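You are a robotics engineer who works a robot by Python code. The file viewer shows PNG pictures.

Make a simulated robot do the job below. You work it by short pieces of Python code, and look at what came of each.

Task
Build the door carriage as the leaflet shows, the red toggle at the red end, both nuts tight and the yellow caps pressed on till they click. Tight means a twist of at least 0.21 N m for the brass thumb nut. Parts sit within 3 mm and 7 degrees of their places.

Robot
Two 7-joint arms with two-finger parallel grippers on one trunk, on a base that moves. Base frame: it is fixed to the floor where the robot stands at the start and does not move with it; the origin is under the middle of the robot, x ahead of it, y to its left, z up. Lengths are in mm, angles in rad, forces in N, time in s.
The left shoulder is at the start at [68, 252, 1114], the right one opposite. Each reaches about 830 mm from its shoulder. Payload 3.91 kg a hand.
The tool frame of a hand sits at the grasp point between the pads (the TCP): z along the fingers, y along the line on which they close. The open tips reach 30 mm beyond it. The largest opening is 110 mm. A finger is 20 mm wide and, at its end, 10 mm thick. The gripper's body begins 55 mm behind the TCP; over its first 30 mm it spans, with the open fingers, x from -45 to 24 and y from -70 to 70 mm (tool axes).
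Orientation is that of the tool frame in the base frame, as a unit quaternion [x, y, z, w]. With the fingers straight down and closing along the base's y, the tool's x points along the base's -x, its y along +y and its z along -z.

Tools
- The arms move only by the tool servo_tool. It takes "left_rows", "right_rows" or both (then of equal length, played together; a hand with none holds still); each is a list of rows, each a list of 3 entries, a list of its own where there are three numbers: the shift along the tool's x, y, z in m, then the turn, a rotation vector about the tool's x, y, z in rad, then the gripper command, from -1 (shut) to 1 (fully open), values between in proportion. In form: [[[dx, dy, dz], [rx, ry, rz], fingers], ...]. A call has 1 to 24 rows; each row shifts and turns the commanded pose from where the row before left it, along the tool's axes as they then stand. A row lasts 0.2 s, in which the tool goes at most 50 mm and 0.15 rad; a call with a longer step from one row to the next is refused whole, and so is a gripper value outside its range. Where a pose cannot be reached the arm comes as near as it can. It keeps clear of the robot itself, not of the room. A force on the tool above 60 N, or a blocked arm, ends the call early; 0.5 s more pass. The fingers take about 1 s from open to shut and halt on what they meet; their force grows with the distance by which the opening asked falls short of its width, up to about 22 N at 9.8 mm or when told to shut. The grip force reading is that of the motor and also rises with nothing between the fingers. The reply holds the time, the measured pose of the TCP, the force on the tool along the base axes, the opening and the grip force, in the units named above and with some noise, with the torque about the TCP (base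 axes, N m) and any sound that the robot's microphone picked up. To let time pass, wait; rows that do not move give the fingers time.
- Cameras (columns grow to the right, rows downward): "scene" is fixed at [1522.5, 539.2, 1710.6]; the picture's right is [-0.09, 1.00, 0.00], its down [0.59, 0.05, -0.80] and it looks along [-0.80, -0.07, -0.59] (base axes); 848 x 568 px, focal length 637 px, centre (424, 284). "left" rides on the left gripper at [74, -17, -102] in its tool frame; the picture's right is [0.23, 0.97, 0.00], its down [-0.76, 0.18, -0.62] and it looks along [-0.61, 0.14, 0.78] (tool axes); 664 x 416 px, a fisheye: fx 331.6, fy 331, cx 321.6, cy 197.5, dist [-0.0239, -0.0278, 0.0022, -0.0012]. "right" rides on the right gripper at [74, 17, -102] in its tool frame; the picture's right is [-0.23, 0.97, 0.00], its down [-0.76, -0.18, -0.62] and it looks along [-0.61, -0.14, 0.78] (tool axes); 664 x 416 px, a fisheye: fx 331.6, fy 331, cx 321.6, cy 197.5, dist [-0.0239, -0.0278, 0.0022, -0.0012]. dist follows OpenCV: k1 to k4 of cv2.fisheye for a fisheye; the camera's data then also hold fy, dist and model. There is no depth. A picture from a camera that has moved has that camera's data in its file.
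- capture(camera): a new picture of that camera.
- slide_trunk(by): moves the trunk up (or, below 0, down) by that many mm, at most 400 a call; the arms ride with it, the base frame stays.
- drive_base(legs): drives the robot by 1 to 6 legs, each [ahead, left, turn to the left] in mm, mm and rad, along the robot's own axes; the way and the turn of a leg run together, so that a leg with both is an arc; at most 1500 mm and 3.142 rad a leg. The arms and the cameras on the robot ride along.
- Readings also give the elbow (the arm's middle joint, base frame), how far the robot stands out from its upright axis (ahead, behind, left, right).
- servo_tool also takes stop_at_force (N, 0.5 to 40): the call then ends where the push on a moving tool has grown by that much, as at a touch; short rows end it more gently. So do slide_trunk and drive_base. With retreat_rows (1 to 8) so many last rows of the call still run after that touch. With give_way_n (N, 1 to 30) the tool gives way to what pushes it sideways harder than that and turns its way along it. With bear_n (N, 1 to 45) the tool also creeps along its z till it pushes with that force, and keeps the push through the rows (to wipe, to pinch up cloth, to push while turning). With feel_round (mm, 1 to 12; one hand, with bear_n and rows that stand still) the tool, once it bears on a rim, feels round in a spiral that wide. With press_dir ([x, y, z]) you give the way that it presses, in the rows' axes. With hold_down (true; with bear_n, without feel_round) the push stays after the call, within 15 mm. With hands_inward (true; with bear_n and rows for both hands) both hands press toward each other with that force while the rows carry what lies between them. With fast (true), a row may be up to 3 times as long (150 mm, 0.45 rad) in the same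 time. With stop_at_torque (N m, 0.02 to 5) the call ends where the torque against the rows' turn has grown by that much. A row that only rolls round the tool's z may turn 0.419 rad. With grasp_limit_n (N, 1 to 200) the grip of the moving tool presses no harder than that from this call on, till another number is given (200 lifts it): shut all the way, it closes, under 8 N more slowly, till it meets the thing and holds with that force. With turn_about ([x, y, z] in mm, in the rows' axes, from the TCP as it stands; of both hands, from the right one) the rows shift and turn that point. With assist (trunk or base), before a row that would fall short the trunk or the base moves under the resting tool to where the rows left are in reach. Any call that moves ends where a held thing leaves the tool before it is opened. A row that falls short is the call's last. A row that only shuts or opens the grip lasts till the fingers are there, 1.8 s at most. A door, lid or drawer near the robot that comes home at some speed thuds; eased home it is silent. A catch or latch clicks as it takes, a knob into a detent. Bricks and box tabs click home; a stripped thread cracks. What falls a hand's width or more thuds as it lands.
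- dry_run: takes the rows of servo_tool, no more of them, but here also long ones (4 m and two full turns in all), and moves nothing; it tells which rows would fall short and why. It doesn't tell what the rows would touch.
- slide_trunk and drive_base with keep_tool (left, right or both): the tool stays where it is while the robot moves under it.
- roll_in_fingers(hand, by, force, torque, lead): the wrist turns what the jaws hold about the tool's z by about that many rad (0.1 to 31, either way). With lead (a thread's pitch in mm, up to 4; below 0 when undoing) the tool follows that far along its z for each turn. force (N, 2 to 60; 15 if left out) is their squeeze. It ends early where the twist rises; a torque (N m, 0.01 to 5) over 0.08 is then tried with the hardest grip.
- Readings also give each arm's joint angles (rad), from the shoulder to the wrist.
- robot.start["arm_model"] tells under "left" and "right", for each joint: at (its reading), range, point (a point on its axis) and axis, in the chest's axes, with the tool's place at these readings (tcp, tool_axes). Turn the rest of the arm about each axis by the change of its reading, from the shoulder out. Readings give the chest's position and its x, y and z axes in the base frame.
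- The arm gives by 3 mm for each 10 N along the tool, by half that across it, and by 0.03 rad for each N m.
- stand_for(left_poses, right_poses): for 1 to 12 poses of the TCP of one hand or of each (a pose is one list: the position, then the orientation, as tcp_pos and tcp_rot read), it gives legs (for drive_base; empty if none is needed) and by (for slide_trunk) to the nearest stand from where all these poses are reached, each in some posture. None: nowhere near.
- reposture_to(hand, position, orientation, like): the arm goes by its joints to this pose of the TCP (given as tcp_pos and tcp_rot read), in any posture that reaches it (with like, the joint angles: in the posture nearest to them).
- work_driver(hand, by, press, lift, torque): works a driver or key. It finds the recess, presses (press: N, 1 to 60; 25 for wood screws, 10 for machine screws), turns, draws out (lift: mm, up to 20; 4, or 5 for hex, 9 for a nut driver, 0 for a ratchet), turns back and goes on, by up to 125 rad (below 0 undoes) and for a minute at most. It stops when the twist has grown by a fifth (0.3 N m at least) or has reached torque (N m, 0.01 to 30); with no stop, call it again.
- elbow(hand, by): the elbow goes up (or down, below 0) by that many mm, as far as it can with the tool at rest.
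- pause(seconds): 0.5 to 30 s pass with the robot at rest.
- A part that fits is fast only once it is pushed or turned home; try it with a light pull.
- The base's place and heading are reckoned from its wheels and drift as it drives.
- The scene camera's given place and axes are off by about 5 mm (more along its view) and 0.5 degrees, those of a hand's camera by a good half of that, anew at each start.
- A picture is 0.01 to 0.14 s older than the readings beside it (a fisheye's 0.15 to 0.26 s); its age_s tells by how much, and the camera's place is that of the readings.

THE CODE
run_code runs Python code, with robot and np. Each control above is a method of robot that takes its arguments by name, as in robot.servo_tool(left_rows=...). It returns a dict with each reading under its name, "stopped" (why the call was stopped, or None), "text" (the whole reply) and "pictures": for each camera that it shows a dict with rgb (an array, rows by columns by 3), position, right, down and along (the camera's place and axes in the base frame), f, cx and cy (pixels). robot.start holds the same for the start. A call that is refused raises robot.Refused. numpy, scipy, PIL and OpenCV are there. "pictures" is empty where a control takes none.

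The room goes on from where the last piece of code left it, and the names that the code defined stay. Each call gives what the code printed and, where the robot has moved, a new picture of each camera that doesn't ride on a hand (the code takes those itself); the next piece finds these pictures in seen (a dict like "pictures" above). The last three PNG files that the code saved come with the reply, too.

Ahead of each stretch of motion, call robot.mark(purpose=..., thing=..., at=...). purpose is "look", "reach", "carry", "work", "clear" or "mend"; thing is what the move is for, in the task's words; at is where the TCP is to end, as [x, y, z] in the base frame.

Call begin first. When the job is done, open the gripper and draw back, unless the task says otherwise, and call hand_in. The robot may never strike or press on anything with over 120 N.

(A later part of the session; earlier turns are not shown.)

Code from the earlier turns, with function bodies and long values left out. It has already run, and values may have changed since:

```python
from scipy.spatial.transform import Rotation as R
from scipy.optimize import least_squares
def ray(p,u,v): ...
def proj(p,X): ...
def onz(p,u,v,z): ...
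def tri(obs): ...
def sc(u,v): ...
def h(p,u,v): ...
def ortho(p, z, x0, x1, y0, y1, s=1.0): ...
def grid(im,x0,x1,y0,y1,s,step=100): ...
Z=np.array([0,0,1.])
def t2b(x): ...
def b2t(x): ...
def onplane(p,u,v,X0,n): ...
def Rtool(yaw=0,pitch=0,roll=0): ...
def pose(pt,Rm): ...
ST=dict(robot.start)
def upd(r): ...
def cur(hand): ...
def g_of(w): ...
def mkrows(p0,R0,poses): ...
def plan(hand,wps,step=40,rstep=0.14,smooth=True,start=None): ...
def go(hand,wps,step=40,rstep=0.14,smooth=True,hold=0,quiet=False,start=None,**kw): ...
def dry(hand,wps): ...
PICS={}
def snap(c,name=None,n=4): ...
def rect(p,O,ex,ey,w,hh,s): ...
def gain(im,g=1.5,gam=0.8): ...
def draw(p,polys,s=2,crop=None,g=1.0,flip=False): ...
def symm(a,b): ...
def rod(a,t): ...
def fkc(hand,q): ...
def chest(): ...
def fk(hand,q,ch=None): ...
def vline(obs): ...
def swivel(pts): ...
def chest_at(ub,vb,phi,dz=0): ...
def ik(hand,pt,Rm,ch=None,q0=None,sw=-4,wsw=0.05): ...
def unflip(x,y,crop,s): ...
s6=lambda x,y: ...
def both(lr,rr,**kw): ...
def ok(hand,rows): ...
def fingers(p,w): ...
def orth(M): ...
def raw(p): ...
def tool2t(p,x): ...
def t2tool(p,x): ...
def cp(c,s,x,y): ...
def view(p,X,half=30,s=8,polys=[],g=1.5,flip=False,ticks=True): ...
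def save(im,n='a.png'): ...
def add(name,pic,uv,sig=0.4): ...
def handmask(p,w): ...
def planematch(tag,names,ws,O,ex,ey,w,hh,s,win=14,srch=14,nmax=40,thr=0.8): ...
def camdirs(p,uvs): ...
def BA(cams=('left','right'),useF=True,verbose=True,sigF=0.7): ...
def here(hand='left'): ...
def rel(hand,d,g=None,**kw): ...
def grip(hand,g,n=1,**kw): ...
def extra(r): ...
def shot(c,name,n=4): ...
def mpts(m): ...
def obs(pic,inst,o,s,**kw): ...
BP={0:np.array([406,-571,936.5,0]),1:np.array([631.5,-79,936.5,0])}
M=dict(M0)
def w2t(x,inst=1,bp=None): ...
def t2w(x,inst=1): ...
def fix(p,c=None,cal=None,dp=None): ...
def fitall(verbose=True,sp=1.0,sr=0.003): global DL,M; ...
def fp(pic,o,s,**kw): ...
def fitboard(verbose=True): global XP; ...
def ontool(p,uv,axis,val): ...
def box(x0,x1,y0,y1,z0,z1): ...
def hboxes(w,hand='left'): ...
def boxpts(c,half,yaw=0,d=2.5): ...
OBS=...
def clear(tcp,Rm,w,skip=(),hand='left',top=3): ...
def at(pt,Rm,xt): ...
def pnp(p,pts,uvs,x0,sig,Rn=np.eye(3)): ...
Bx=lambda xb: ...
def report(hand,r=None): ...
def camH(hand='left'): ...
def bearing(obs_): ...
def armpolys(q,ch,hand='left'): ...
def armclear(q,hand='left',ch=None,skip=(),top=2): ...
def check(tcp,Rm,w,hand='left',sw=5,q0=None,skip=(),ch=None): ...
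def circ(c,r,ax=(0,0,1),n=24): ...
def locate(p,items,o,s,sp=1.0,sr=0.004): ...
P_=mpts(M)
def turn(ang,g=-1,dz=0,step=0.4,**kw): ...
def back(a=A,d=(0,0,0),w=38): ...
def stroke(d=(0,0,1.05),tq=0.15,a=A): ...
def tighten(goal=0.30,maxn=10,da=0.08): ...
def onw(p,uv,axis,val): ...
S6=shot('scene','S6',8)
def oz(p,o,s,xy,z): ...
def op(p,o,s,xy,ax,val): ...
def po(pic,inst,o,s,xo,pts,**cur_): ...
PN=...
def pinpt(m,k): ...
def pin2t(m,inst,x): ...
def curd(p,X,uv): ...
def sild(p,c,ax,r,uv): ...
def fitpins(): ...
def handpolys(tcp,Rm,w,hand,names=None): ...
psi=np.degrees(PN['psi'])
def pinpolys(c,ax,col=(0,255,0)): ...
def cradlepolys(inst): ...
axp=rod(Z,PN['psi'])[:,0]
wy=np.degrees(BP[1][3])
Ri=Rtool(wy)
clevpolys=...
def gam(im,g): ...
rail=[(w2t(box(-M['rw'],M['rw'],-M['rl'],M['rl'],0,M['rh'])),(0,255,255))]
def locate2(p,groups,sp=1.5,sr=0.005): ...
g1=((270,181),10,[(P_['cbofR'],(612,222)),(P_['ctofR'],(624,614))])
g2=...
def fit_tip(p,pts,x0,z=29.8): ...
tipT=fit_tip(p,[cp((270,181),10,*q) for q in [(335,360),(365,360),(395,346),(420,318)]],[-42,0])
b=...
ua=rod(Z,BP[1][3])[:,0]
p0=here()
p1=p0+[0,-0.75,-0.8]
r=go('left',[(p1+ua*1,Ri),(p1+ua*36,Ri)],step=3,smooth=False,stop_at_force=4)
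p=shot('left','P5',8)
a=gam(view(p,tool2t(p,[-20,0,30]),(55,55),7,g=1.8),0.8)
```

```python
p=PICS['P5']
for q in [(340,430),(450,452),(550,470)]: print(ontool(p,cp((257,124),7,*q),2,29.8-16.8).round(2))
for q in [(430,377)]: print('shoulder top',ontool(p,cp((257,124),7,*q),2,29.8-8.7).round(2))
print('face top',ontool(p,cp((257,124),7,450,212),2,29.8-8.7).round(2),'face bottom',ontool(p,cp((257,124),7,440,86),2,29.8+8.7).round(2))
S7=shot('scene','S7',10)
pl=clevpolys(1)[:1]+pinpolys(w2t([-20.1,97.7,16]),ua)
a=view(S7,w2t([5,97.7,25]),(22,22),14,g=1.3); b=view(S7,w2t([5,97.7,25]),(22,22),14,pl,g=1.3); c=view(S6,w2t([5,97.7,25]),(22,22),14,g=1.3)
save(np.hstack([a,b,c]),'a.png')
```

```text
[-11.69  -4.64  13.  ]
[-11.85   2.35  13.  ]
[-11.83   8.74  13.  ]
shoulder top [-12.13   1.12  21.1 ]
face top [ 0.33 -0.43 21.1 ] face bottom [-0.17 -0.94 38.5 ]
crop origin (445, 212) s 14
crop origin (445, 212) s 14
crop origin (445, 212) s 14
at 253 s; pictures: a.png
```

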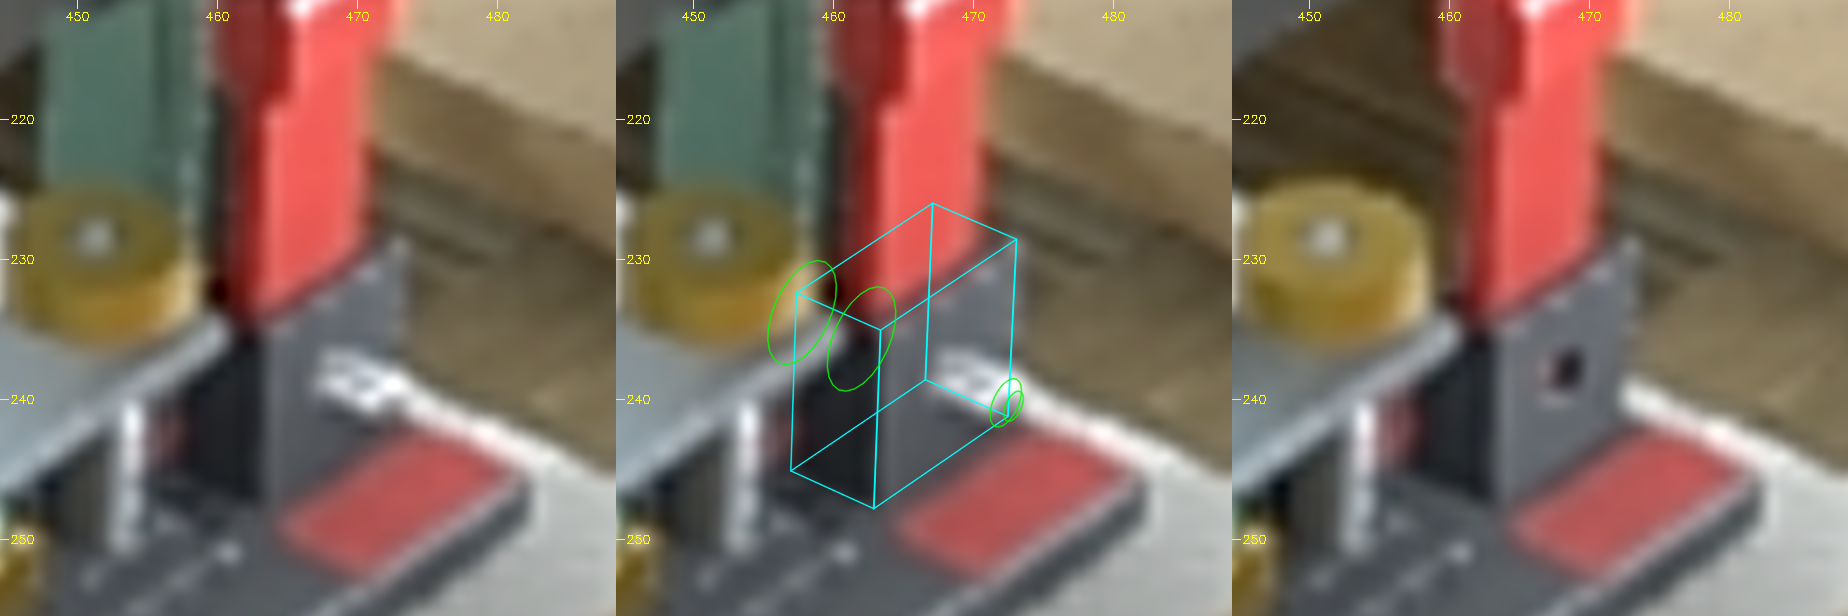

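```python
p0=here()
robot.mark(purpose='clear',thing='steel pin',at=list(t2b(p0+[-14,0,128])))
grip('left',g_of(26))
go('left',[(p0+[-14,0,8],Ri)],step=20)
r=upd(robot.slide_trunk(by=120)); print(r['text'])
report('left'); report('right')
for hnd in ['left','right']:
    _,_,pts=fk(hnd,ST[hnd+'_joint angles']); print(hnd,b2t(pts[1]).round(),b2t(pts[3]).round(),b2t(pts[5]).round(),swivel(pts))
```

```text
left tcp [614.7  17.5 983.3] z [-0.003 -0.001 -1.   ] y [ 0.015  1.    -0.001] F [-0.7  0.1  0.7] M [-0.01 -0.01  0.01] w 25.8 gf 0.0 t 253.6
left tcp [600.4  16.1 991.1] z [ 0.001  0.002 -1.   ] y [0.006 1.    0.002] F [ 0.4  0.5 -0.4] M [-0.03  0.    0.  ] w 25.8 gf 0.0 t 254.4
time_s: 256.3
left_tcp_pos: [335.3, 499.5, 1108.3]
left_tcp_rot: [-0.456, 0.89, 0.001, -0.001]
left_force: [0.8, 0.0, 0.5]
left_moment: [0.02, 0.0, 0.03]
left_width: 25.8
left_grip_force: 0.0
left_joint angles: [1.246, 1.497, -0.827, 2.248, -1.464, 1.765, -2.183]
left_elbow: [32.2, 472.2, 1239.5]
right_tcp_pos: [796.6, 11.7, 1228.1]
right_tcp_rot: [-0.361, 0.933, 0.0, -0.001]
right_force: [0.4, -0.2, 0.3]
right_moment: [0.01, 0.02, 0.0]
right_width: 110.2
right_grip_force: 0.0
right_joint angles: [1.883, 1.025, -1.08, 2.166, -1.168, 2.007, -1.894]
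right_elbow: [882.0, -247.6, 1279.7]
trunk travel left (down, up): [-496.0, 18.0]
robot x, y, heading: [372.2, -5.2, 0.736]
stands out: [372.0, 280.0, 652.0, 597.0]
chest position: [373.0, -6.6, 1247.9]
chest axes: [[0.725, 0.6586, -0.2019], [-0.6724, 0.7402, 0.0], [0.1494, 0.1358, 0.9794]]
left tcp [ 601.4   16.  1108.3] z [-0.001  0.003 -1.   ] y [0.006 1.    0.003] F [ 0.5 -0.7  0.5] M [ 0.01 -0.02  0.03] w 25.8 gf 0.0 t 256.3
right tcp [ 471.  -642.6 1228.1] z [-0.002  0.001 -1.   ] y [0.213 0.977 0.001] F [ 0.1 -0.4  0.3] M [0.02 0.   0.  ] w 110.2 gf 0.0 t 256.3
left [ 284.  -66. 1244.] [ 404.  246. 1238.] [ 600.   16. 1300.] (np.float64(-8.084752678117086), np.float64(1.0))
right [ 176. -558. 1244.] [ 306. -864. 1279.] [ 470. -644. 1420.] (np.float64(-16.105332245297685), np.float64(-1.0))
at 256 s; pictures: scene
```

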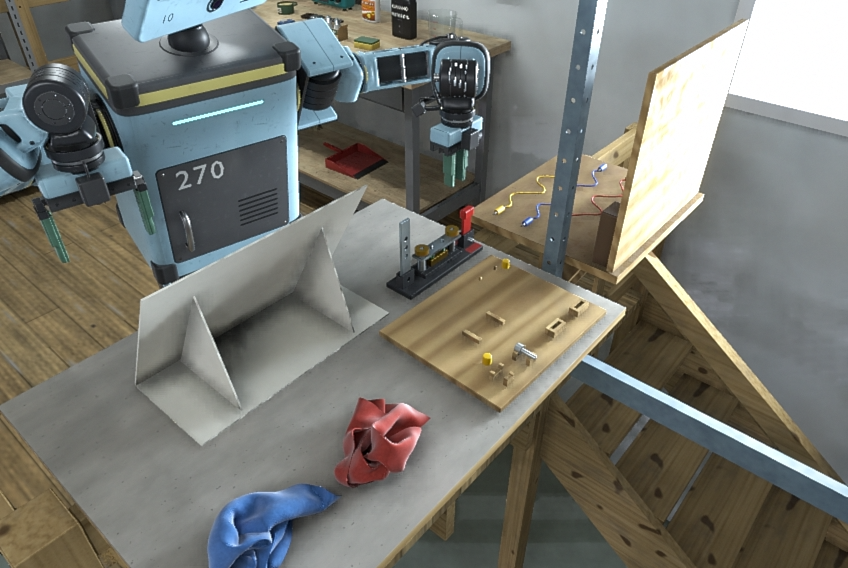

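```python
def cylpts(c,r,hh):
    g=boxpts((0,0,0),(r,r,hh),d=1.5); return g[np.hypot(g[:,0],g[:,1])<=r]+np.asarray(c)
OBS['nutR']=cylpts(w2t([0,47.9,53]),15.5,8.6); OBS['nutG']=cylpts(w2t([0,-47.9,53]),15.5,8.6)
OBS['strip']=boxpts(w2t([0,0,44]),(12,65,2.5),wy)
OBS['clevG']=boxpts(w2t([0,-97.7,16.4]),(8.2,17.2,16.4),wy,1.5); OBS['clevR']=boxpts(w2t([0,97.7,16.4]),(8.2,17.2,16.4),wy,1.5)
OBS['plate']=boxpts(w2t([0,0,-1]),(33.3,118,1),wy,1.5)
S8=shot('scene','S8',6)
save(view(S8,w2t([0,0,40]),(60,50),9,[(circ(w2t([0,-47.9,58]),15.5),(255,0,0)),(w2t(box(-12,12,-65,65,41.7,46)),(0,255,0)),(w2t(box(-3,3,-109.2,-86.2,33,151)),(0,255,0))],g=1.4),'a.png')
def rollu(Rm,deg,ax=None):
    ax=ua if ax is None else ax
    return R.from_rotvec(t2b(ax)*np.radians(deg)).as_matrix()@Rm
th=9
RpB=Rtool(psi,th); gB=at(pin2t(PN,'B',[-0.5,0,-0.16-2.9*np.tan(np.radians(th))]),RpB,[0,0,30])
faceT=RpB.T@t2b(pin2t(PN,'B',[0,0,0])-gB); axT=RpB.T@t2b(axp); print(gB,faceT,axT)
check(gB,RpB,25,sw=-8)
for rl in (-20,-24,-28):
    Rg=rollu(Rtool(wy,th),rl); print(rl,b2t(Rg[:,2]))
    for a in (-55,-20.1):
        P=at(w2t([a,-97.7,16]),Rg,faceT); q=check(P,Rg,17,sw=-5)
    print('  open',clear(P,Rg,25,top=8))
```

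```text
crop origin (376, 197) s 9
[ 911.075 -207.327  982.611] [-0.591  0.    29.467] [-0.988  0.     0.156]
q [ 1.6   0.34 -1.43  0.74 -1.83  1.38 -2.56] err 0.0 [(93, 'bar', 'el'), (94, 'bar', 'fa2')] [(21.3, 'cap2', 'tip-1'), (31.9, 'cap2', 'fin-1'), (55.3, 'cap2', 'tip1')]
-20 [ 0.152 -0.34  -0.928]
q [ 1.19  1.19 -1.28  2.44 -2.01  1.21 -1.66] err 0.0 [(71, 'bar', 'wr'), (103, 'leaflet', 'wr')] [(16.2, 'plate', 'tip1'), (21.7, 'bar', 'cbox'), (23.3, 'plate', 'tip-1')]
q [ 1.25  1.16 -1.29  2.33 -1.95  1.19 -1.75] err 0.0 [(50, 'bar', 'wr'), (91, 'togH', 'fa')] [(2.5, 'clevG', 'tip-1'), (2.5, 'clevG', 'tip1'), (3.1, 'strip', 'fin1')]
  open [(2.5, 'clevG', 'tip-1'), (2.5, 'clevG', 'tip1'), (3.1, 'strip', 'fin1'), (3.6, 'nutG', 'fin1'), (3.7, 'bar', 'cbox'), (5.7, 'strip', 'tip1'), (6.3, 'plate', 'tip1'), (7.1, 'bar', 'rail')]
-24 [ 0.152 -0.404 -0.902]
q [ 1.08  1.23 -1.19  2.44 -2.    1.13 -1.71] err 0.0 [(76, 'bar', 'wr'), (102, 'togH', 'fa')] [(15.5, 'plate', 'tip1'), (23.8, 'bar', 'cbox'), (23.8, 'plate', 'tip-1')]
q [ 1.16  1.19 -1.22  2.32 -1.93  1.11 -1.8 ] err 0.0 [(56, 'bar', 'wr'), (87, 'togH', 'fa')] [(2.5, 'clevG', 'tip-1'), (2.5, 'clevG', 'tip1'), (3.3, 'strip', 'fin1')]
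  open [(2.5, 'clevG', 'tip-1'), (2.5, 'clevG', 'tip1'), (2.8, 'nutG', 'fin1'), (3.3, 'strip', 'fin1'), (4.9, 'plate', 'tip1'), (6.9, 'strip', 'tip1'), (7.1, 'bar', 'rail'), (7.2, 'bar', 'blue')]
-28 [ 0.151 -0.466 -0.872]
q [ 0.95  1.26 -1.07  2.44 -1.98  1.05 -1.77] err 0.0 [(81, 'bar', 'wr'), (100, 'togH', 'fa')] [(14.8, 'plate', 'tip1'), (24.2, 'plate', 'tip-1'), (27.1, 'bar', 'cbox')]
q [ 1.06  1.23 -1.14  2.32 -1.91  1.03 -1.85] err 0.0 [(62, 'bar', 'wr'), (83, 'togH', 'fa')] [(2.5, 'clevG', 'tip-1'), (2.5, 'clevG', 'tip1'), (3.3, 'nutG', 'fin1')]
  open [(2.5, 'clevG', 'tip-1'), (2.5, 'clevG', 'tip1'), (2.8, 'nutG', 'fin1'), (3.5, 'plate', 'tip1'), (3.5, 'strip', 'fin1'), (7.1, 'bar', 'rail'), (7.2, 'bar', 'blue'), (7.6, 'bar', 'tip1')]
at 256 s; pictures: a.png
```

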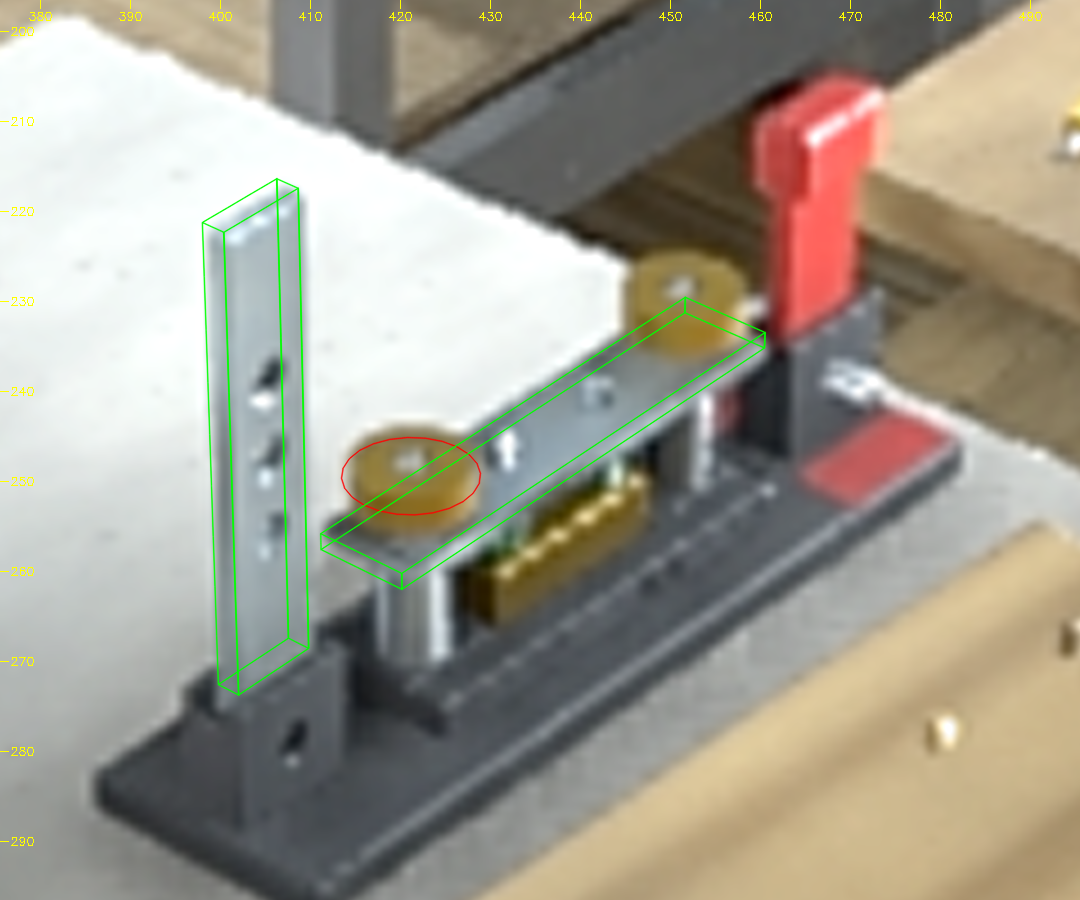

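```python
th=11
RpB=Rtool(psi,th); gB=at(pin2t(PN,'B',[-1.2,0,-0.16-3.6*np.tan(np.radians(th))]),RpB,[0,0,30])
faceT=RpB.T@t2b(pin2t(PN,'B',[0,0,0])-gB); axT=RpB.T@t2b(axp)
Rg=rollu(Rtool(wy,th),-22); print(clear(at(w2t([-20.1,-97.7,16]),Rg,faceT),Rg,25,top=8))
wps=[(np.array([720,-70,1095.]),Rtool(-1,5),g_of(23)),(gB+[-35,22,55],RpB),(gB+[0,0,14],RpB)]
q=None
for w_ in wps: q=check(w_[0],w_[1],25,sw=-8,q0=q)
rows=plan('left',wps); t=robot.dry_run(left_rows=rows)['text']; print(t)
if 'every row' in t:
    robot.mark(purpose='reach',thing='steel pin',at=list(t2b(gB)))
    r=go('left',wps,hold=2)
    p=shot('left','Q0')
    a=view(p,pin2t(PN,'B',[10,0,0]),(55,55),6,g=1.0)
    b=view(p,pin2t(PN,'B',[10,0,0]),(55,55),6,pinpolys(pin2t(PN,'B',[0,0,0]),axp)+cradlepolys('B'),g=1.0)
    save(np.hstack([a,b]),'a.png'); save(draw(p,[],2),'b.png'); print(gB, b2t(p['H'][0]))
```

```text
[(3.3, 'clevG', 'tip-1'), (3.3, 'clevG', 'tip1'), (5.1, 'plate', 'tip1'), (5.1, 'strip', 'fin1'), (5.2, 'nutG', 'fin1'), (7.2, 'bar', 'cbox'), (7.5, 'strip', 'tip1'), (8.4, 'bar', 'tip1')]
q [ 1.67  1.09 -1.31  1.9  -1.64  1.69 -2.15] err 0.0 [(100, 'post', 'fa'), (101, 'post', 'fa')] [(89.5, 'bar', 'rail'), (91.4, 'nutR', 'tip1'), (92.2, 'togH', 'tip1')]
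q [ 1.65  0.56 -1.41  1.17 -1.84  1.48 -2.37] err 0.0 [(116, 'post', 'fa2'), (118, 'post', 'fa')] [(68.6, 'cap2', 'tip-1'), (80.7, 'sockB', 'tip1'), (92.2, 'cap2', 'fin-1')]
q [ 1.62  0.38 -1.42  0.84 -1.85  1.38 -2.51] err 0.0 [(103, 'bar', 'fa'), (106, 'bar', 'fa2')] [(24.5, 'cap2', 'tip-1'), (44.0, 'cap2', 'fin-1'), (56.6, 'cap2', 'tip1')]
every row is in reach
left tcp [ 906.7 -207.8 1001. ] z [ 0.193 -0.008 -0.981] y [0.044 0.999 0.001] F [0.3 0.6 0.4] M [ 0.01 -0.01 -0.02] w 22.7 gf 0.0 t 259.2
Q0 camH-read [-0.58 -0.58 -0.41] fk-read [-0.07  0.3  -1.57]
crop origin (264, 88) s 6
crop origin (264, 88) s 6
[ 909.345 -207.252  982.188] [ 906.397 -208.076 1000.797]
at 259 s; pictures: scene, a.png, b.png
```

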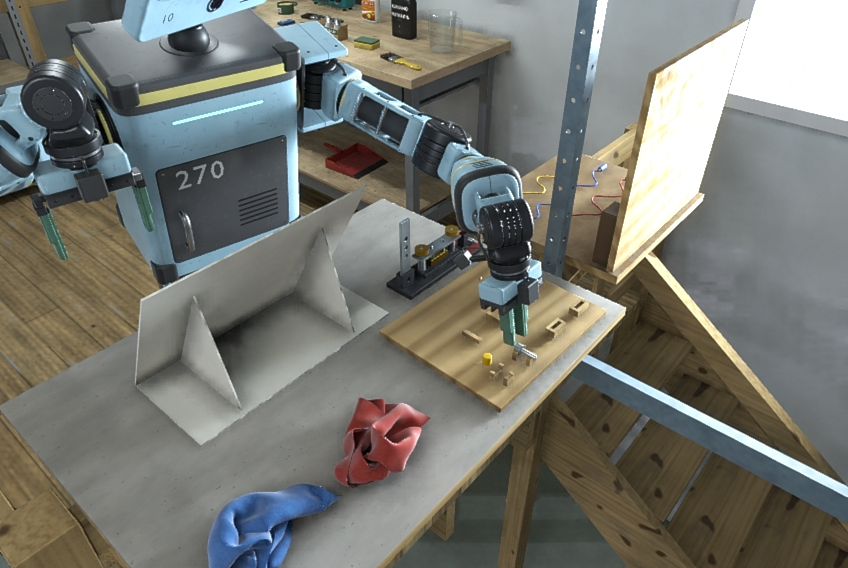

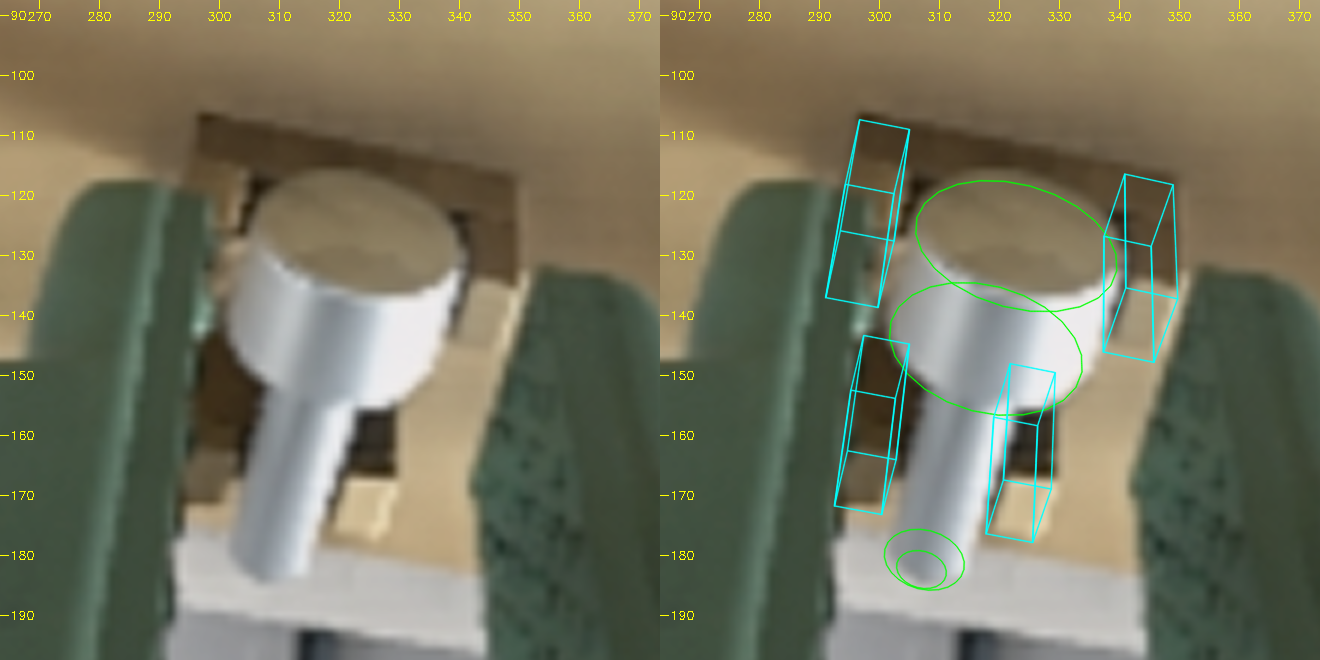

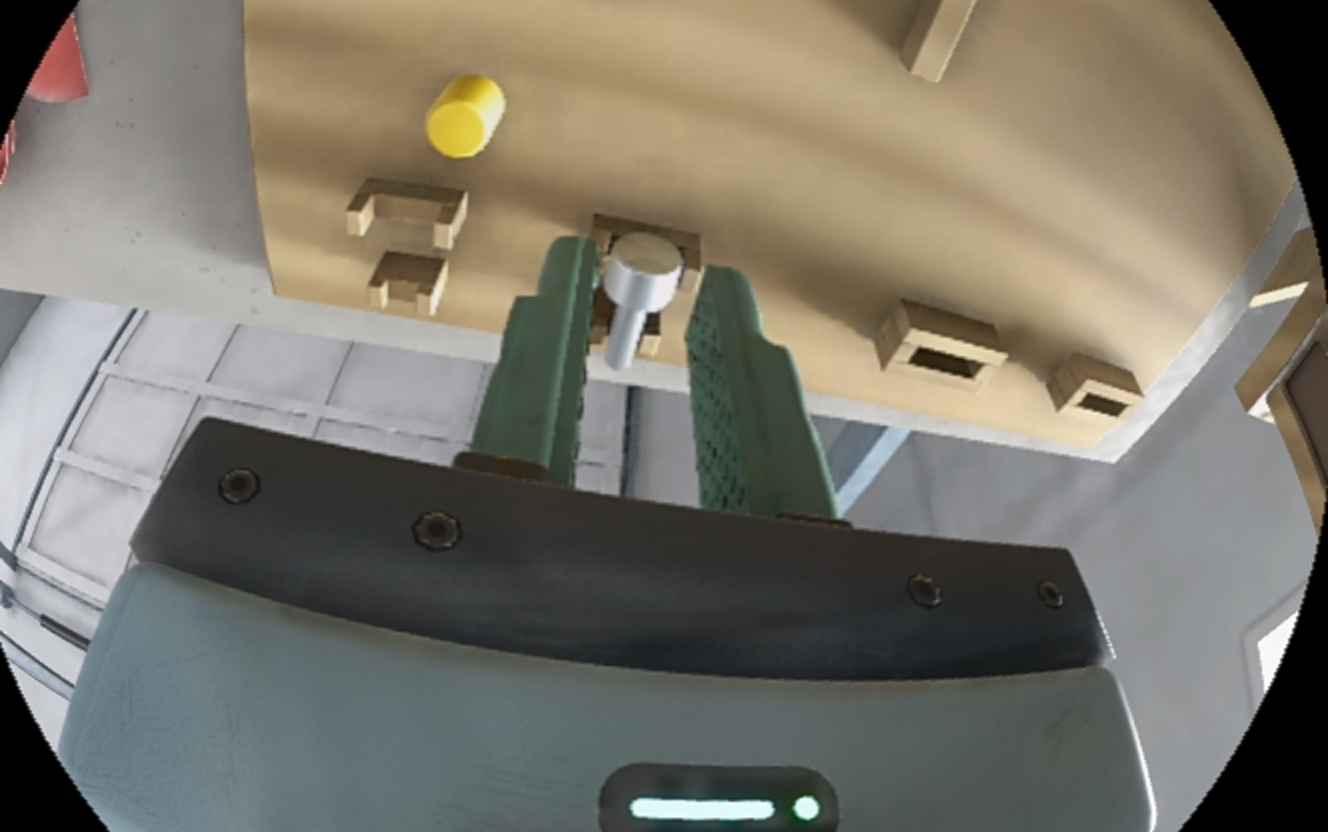

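```python
tg=gB+[-0.5,0.6,0]
r=go('left',[(tg+[0,0,5],RpB),(tg+[0,0,2.5],RpB)]+[(tg+[0,0,z],RpB) for z in (1,0,-1,-2,-3,-4,-5)],step=5,smooth=False,stop_at_force=2.5)
p=shot('left','Q1')
a=view(p,pin2t(PN,'B',[10,0,0]),(55,55),6,g=1.2)
b=view(p,pin2t(PN,'B',[10,0,0]),(55,55),6,pinpolys(tool2t(p,faceT),b2t(p['H'][1]@axT)),g=1.2)
save(np.hstack([a,b]),'a.png'); print(gB, b2t(p['H'][0]),faceT)
```

```text
>> stopped in row 7 (left hand): the force on the tool changed by as much as was asked; the commanded pose now lies on the row's line, as far along as the tool got
left tcp [ 911.3 -206.3  983.7] z [ 0.195 -0.009 -0.981] y [ 0.044  0.999 -0.   ] F [ 0.  -0.6 -0.3] M [ 0.02 -0.01  0.  ] w 22.7 gf 0.0 t 261.1
Q1 camH-read [-1.61 -0.9  -1.09] fk-read [-1.74  0.66 -2.26]
crop origin (261, 105) s 6
crop origin (261, 105) s 6
[ 909.345 -207.252  982.188] [ 910.504 -206.796  983.155] [-1.342 -0.    29.385]
at 261 s; pictures: scene, a.png
```

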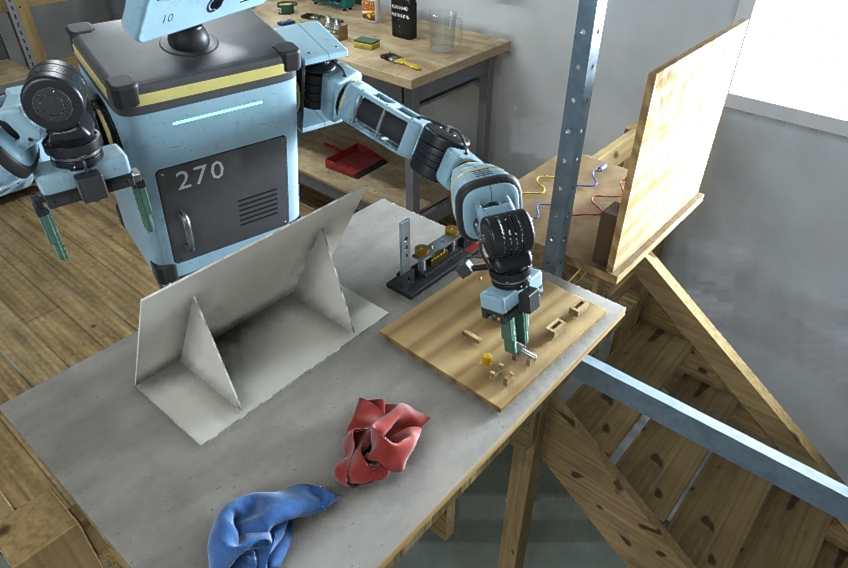

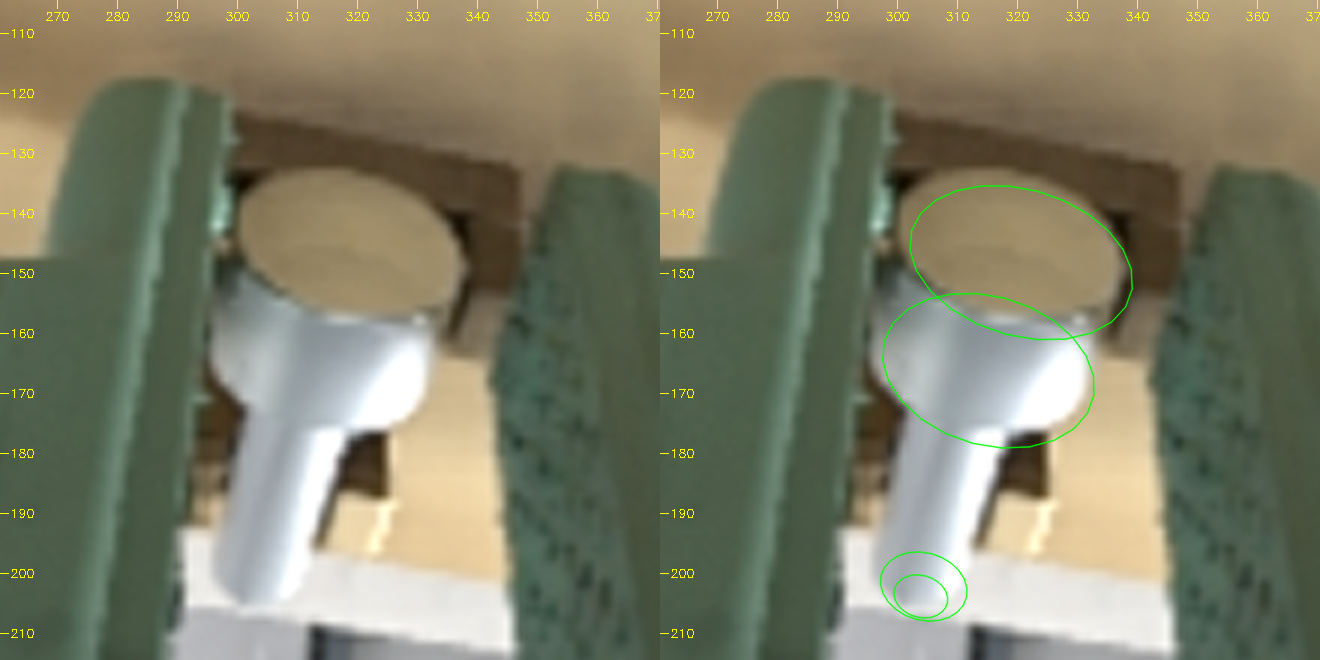

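```python
p0=here()
r=go('left',[(p0+[-1.0,-0.7,-1.0],RpB,g_of(19))])
grip('left',-1)
p=shot('left','Q2')
a=view(p,tool2t(p,[-10,0,30]),(55,55),6,g=1.2)
robot.mark(purpose='carry',thing='steel pin',at=list(t2b(at(w2t([-55,-97.7,16]),Rg,faceT))))
if 13<ST['left_width']<19:
    r=go('left',[(here()+[0,0,8],None),(here()+[0,0,25],None)],step=17,smooth=False,hold=2)
p=shot('left','Q3')
b=view(p,tool2t(p,[-10,0,30]),(55,55),6,pinpolys(tool2t(p,faceT),b2t(p['H'][1]@axT)),g=1.2)
save(np.hstack([a,b]),'a.png')
```

```text
left tcp [ 910.9 -206.1  983.6] z [ 0.188 -0.013 -0.982] y [ 0.042  0.999 -0.006] F [0.9 0.9 3. ] M [ 0.08 -0.03 -0.01] w 19.0 gf 1.0 t 261.7
left tcp [ 908.  -206.7  981.8] z [ 0.191 -0.011 -0.981] y [ 0.044  0.999 -0.003] F [-0.2  0.1  2.4] M [ 0.05 -0.05  0.02] w 16.7 gf 21.8 t 262.3
Q2 camH-read [ 0.63 -0.32 -0.46] fk-read [ 0.77  1.11 -0.01]
crop origin (262, 108) s 6
left tcp [ 909.8 -206.5 1006.7] z [ 0.188 -0.013 -0.982] y [ 0.042  0.999 -0.006] F [-0.  -1.4 -0.8] M [ 0.02  0.03 -0.03] w 16.7 gf 21.7 t 263.2
Q3 camH-read [-1.54 -0.8  -0.84] fk-read [-0.08 -0.65  0.84]
crop origin (262, 108) s 6
at 263 s; pictures: scene, a.png
```

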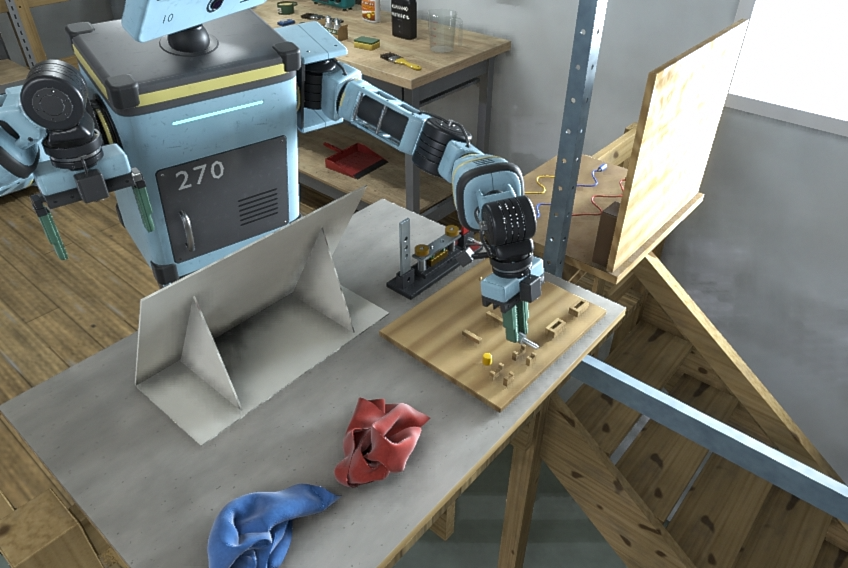

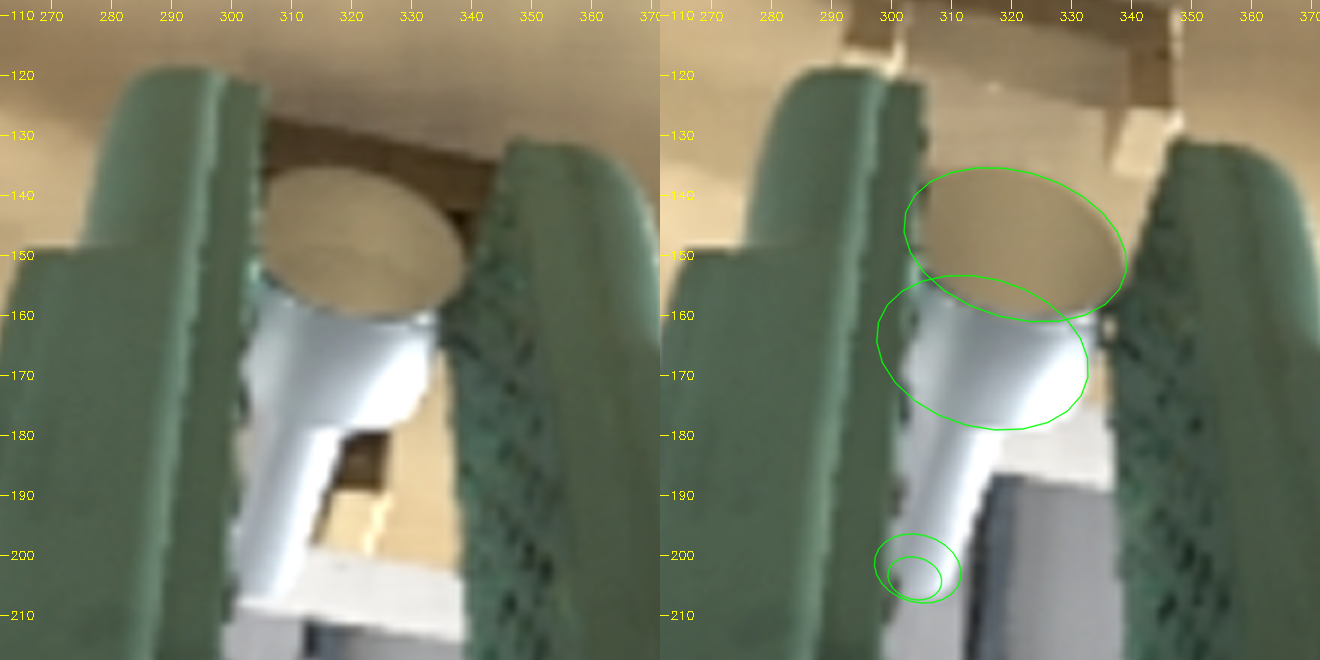

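```python
axT=axT+np.array([0,-0.018,0]); axT/=np.linalg.norm(axT)
def align(Rm,aT,target):
    a=Rm@aT; b=t2b(target); n=np.cross(a,b); ang=np.arctan2(np.linalg.norm(n),a@b)
    return R.from_rotvec(n/np.linalg.norm(n)*ang).as_matrix()@Rm
Rg=align(rollu(Rtool(wy,th),-22),axT,ua)
tipT=faceT+axT*42.3
pre=at(w2t([-8.2-5.5,-97.7,16]),Rg,tipT); print(pre)
wps=[(np.array([855,-160,1055.]),Rtool(-1,9)),(np.array([720,-88,1075.]),Rtool(0,6)),(np.array([625,-85,1072.]),Rtool(0,4)),(np.array([583,-108,1066.]),Rtool(0,3)),(np.array([575,-150,1050.]),rollu(Rtool(0,5),-4)),(pre+[0,-3,22],rollu(Rtool(0,9),-16)),(pre,Rg)]
q=None
for P,Rm in wps:
    q=check(P,Rm,17,sw=-5,q0=q); tp=P+b2t(Rm@tipT); print('   tip',tp.round(),min((round(np.linalg.norm(v-tp,axis=1).min()),k) for k,v in OBS.items()))
rows=plan('left',wps,step=30,rstep=0.1); print(len(rows)); t=robot.dry_run(left_rows=rows[:24])['text']; print(t)
```

```text
[ 570.141 -168.036  980.779]
q [ 1.71  0.65 -1.46  1.28 -1.76  1.52 -2.32] err 0.0 [(97, 'post', 'fa'), (99, 'post', 'fa2')] [(99.7, 'sockB', 'tip1'), (103.1, 'cap2', 'tip-1'), (107.1, 'sockB', 'tip-1')]
   tip [ 903. -162. 1025.] (87, 'sockB')
q [ 1.69  1.07 -1.41  1.92 -1.67  1.62 -2.08] err 0.0 [(107, 'post', 'fa'), (107, 'post', 'fa')] [(69.9, 'bar', 'rail'), (79.1, 'bar', 'cam'), (80.1, 'bar', 'blue')]
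   tip [ 767.  -89. 1042.] (123, 'cap1')
q [ 1.63  1.21 -1.35  2.26 -1.62  1.65 -1.89] err 0.0 [(130, 'leaflet', 'wr'), (136, 'bar', 'wr')] [(43.9, 'nutG', 'tip-1'), (45.6, 'bar', 'rail'), (46.3, 'nutR', 'tip1')]
   tip [ 670.  -86. 1038.] (57, 'nutG')
q [ 1.61  1.17 -1.35  2.39 -1.61  1.66 -1.72] err 0.0 [(113, 'leaflet', 'wr'), (130, 'bar', 'wr')] [(41.9, 'bar', 'rail'), (44.4, 'nutG', 'tip-1'), (50.3, 'nutG', 'tip1')]
   tip [ 628. -109. 1031.] (32, 'nutG')
q [ 1.59  1.08 -1.39  2.42 -1.7   1.58 -1.6 ] err 0.0 [(87, 'leaflet', 'wr'), (113, 'bar', 'wr')] [(26.0, 'bar', 'cbox'), (37.7, 'nutG', 'tip1'), (40.5, 'bar', 'rail')]
   tip [ 621. -153. 1017.] (17, 'bar')
q [ 1.35  1.14 -1.35  2.47 -1.96  1.31 -1.59] err 0.0 [(82, 'bar', 'wr'), (95, 'leaflet', 'wr')] [(23.8, 'bar', 'cbox'), (35.8, 'plate', 'tip1'), (39.9, 'strip', 'tip1')]
   tip [ 618. -180.  974.] (7, 'clevG')
q [ 1.12  1.21 -1.24  2.47 -2.07  1.17 -1.63] err 0.0 [(79, 'bar', 'wr'), (106, 'togH', 'fa')] [(17.5, 'plate', 'tip1'), (24.5, 'plate', 'tip-1'), (27.1, 'bar', 'cbox')]
   tip [ 619. -179.  954.] (6, 'clevG')
18
every row is in reach
at 263 s; pictures: scene
```

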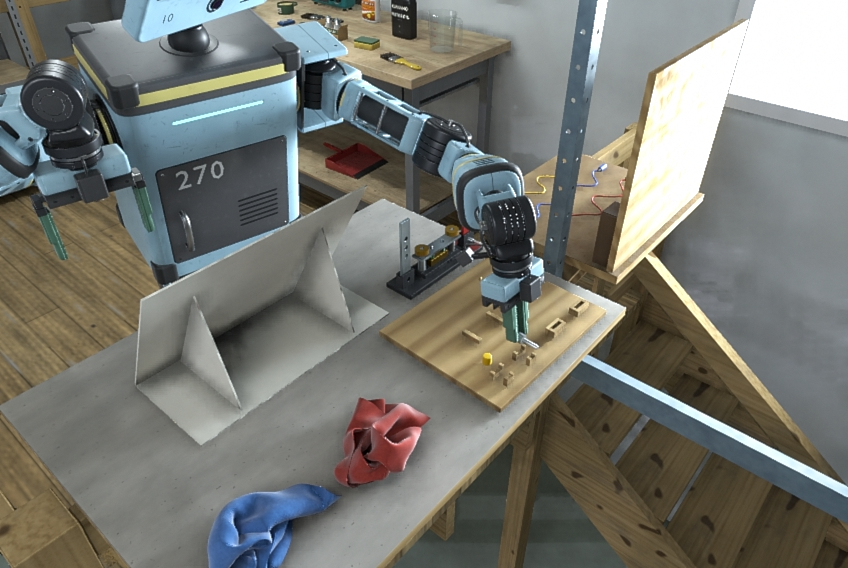

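```python
wps[-2]=(wps[-2][0]+[-1,0,0],wps[-2][1]); wps[-1]=(pre+[-0.5,0,0],Rg); wps[-3]=(wps[-3][0]+[-2,0,0],wps[-3][1])
r=go('left',wps,step=30,rstep=0.1,hold=2)
p=shot('left','Q4',12)
pp=pinpolys(tool2t(p,faceT),b2t(p['H'][1]@axT))
a=gam(view(p,w2t([-12,-95,16]),(45,45),8,g=2.2),0.7)
b=gam(view(p,w2t([-12,-95,16]),(45,45),8,clevpolys(-1)+pp,g=2.2),0.7)
save(np.hstack([a,b]),'a.png'); save(draw(p,rail+clevpolys(1),2,g=1.5),'b.png')
```

```text
left tcp [ 570.7 -168.1  981.3] z [ 0.189 -0.365 -0.912] y [-0.002  0.928 -0.372] F [ 0.  -0.4 -0.6] M [-0.04  0.02 -0.02] w 16.7 gf 21.8 t 267.4
Q4 camH-read [ 1.4   1.25 -0.53] fk-read [0.33 0.36 0.83]
crop origin (261, 161) s 8
crop origin (261, 161) s 8
at 267 s; pictures: scene, a.png, b.png
```

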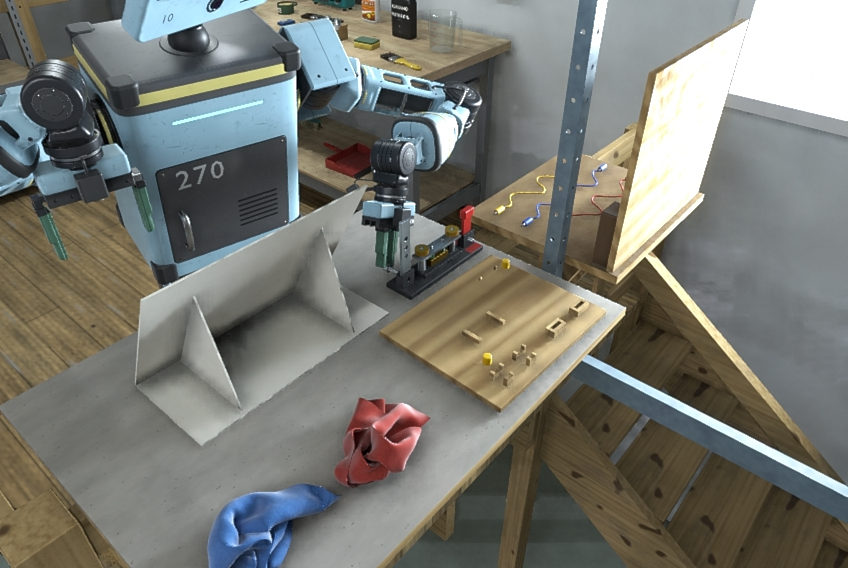

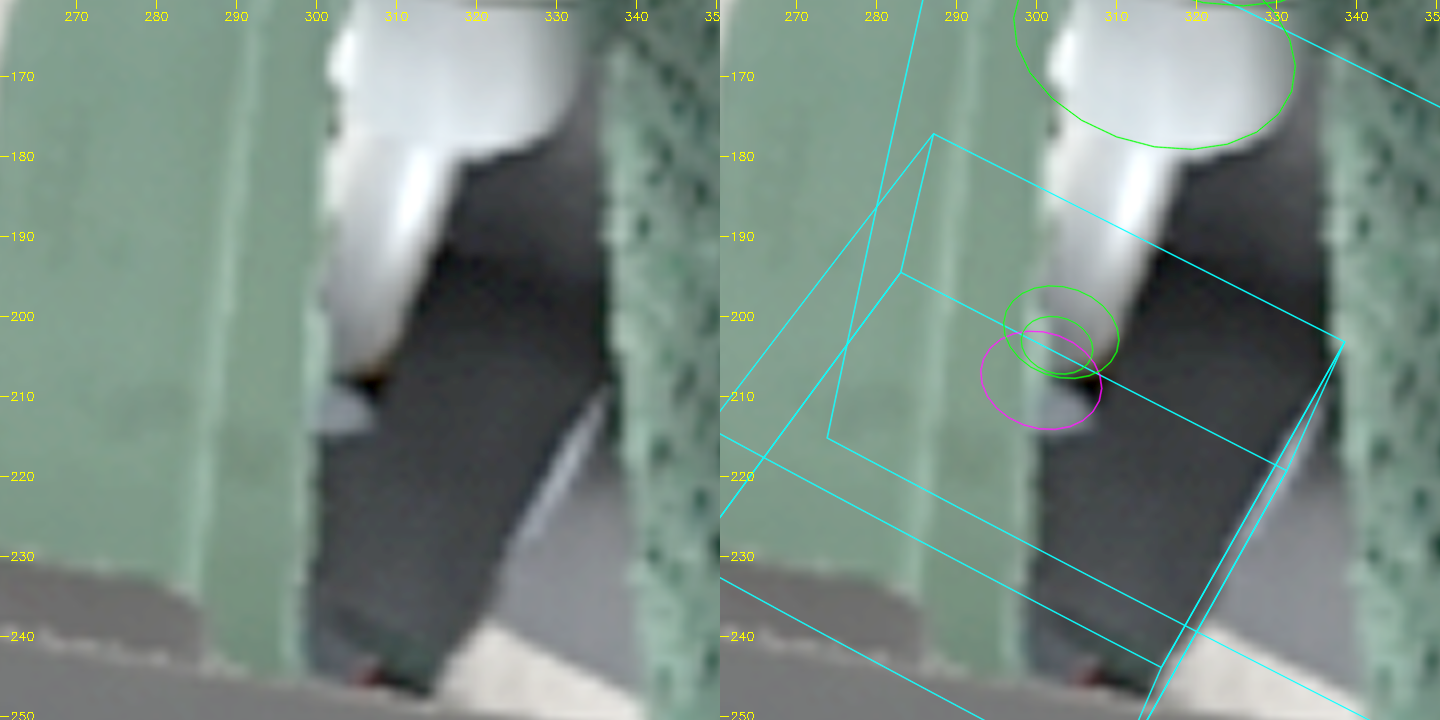

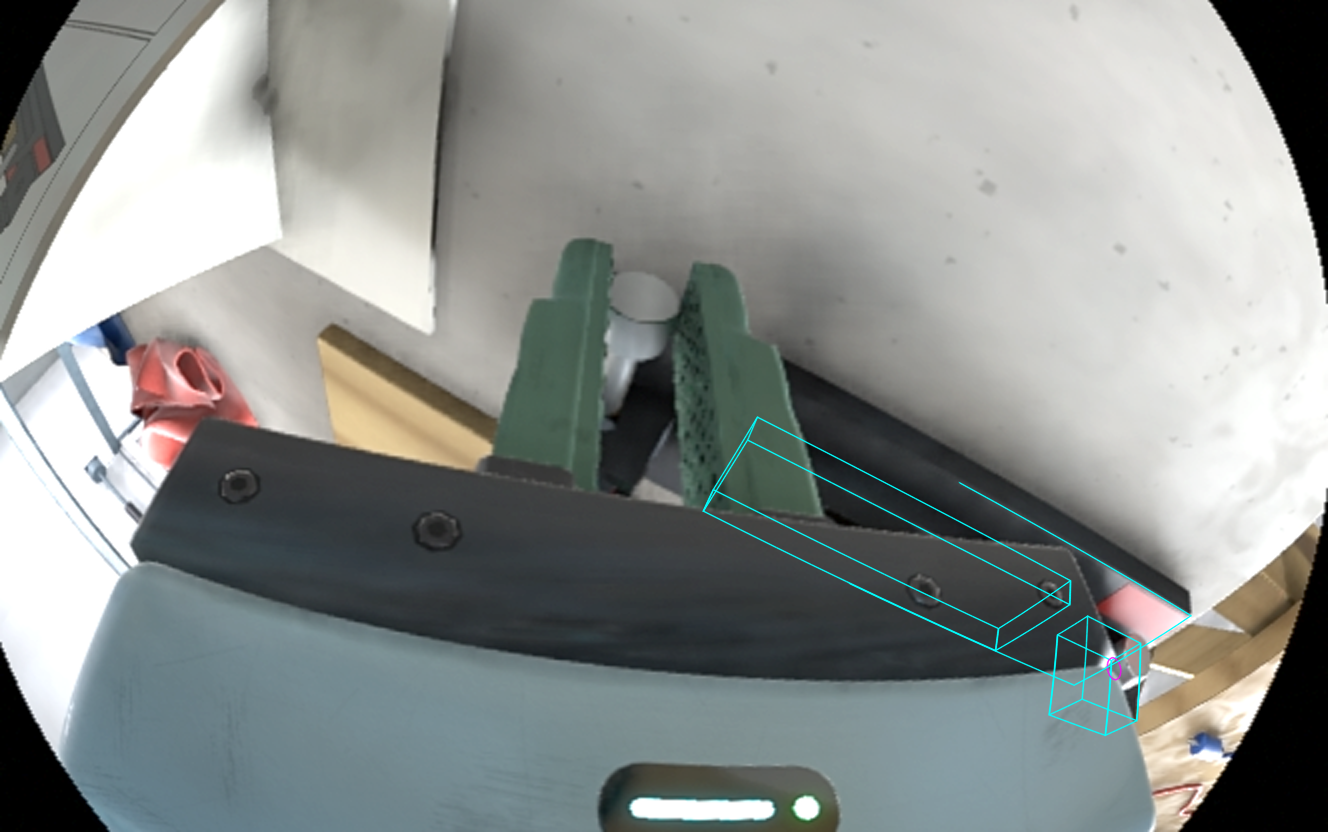

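```python
tw=t2w(tool2t(p,tipT)); print(tw)
e=np.array([0,-97.7+0.4-tw[1],15.5-tw[2]]); gap=-8.2-tw[0]
p0=here(); p1=p0+e
robot.mark(purpose='work',thing='steel pin',at=list(t2b(p1+ua*(gap+30))))
r=go('left',[(p1+ua*1.5,Rg),(p1+ua*(gap+33.5),Rg)],step=3,smooth=False,stop_at_force=4)
print(r['stopped'], 'advance',(here()-p1)@ua,'of',gap+30)
p=shot('left','Q5',8)
a=gam(view(p,tool2t(p,[-15,0,30]),(55,55),7,g=1.8),0.8);b=gam(view(p,tool2t(p,[-15,0,30]),(55,55),7,clevpolys(-1)+pinpolys(w2t([-20.1,-97.7,16]),ua),g=1.8),0.8); save(np.hstack([a,b]),'a.png')
S9=shot('scene','S9',10)
pl=clevpolys(-1)[:1]+pinpolys(w2t([-20.1,-97.7,16]),ua)
a=view(S9,w2t([5,-97.7,25]),(22,22),14,g=1.3); b=view(S9,w2t([5,-97.7,25]),(22,22),14,pl,g=1.3); c=view(S8,w2t([5,-97.7,25]),(22,22),14,g=1.3)
save(np.hstack([a,b,c]),'b.png')
```

```text
[-12.356 -97.235  16.519]
  >> stopped in row 14 (left hand): the force on the tool changed by as much as was asked; the commanded pose now lies on the row's line, as far along as the tool got
left tcp [ 606.2 -169.1  980.5] z [ 0.181 -0.369 -0.912] y [-0.009  0.926 -0.377] F [-0.4  0.2  0.2] M [ 0.    0.   -0.02] w 16.7 gf 22.1 t 271.1
stopped in row 14 (left hand): the force on the tool changed by as much as was asked; the commanded pose now lies on the row's line, as far along as the tool got advance 35.554874457067704 of 34.15592491181278
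Q5 camH-read [-1.05  1.22  0.05] fk-read [-0.99  0.1   1.27]
crop origin (259, 116) s 7
crop origin (259, 116) s 7
crop origin (385, 253) s 14
crop origin (385, 253) s 14
crop origin (385, 253) s 14
at 271 s; pictures: scene, a.png, b.png
```

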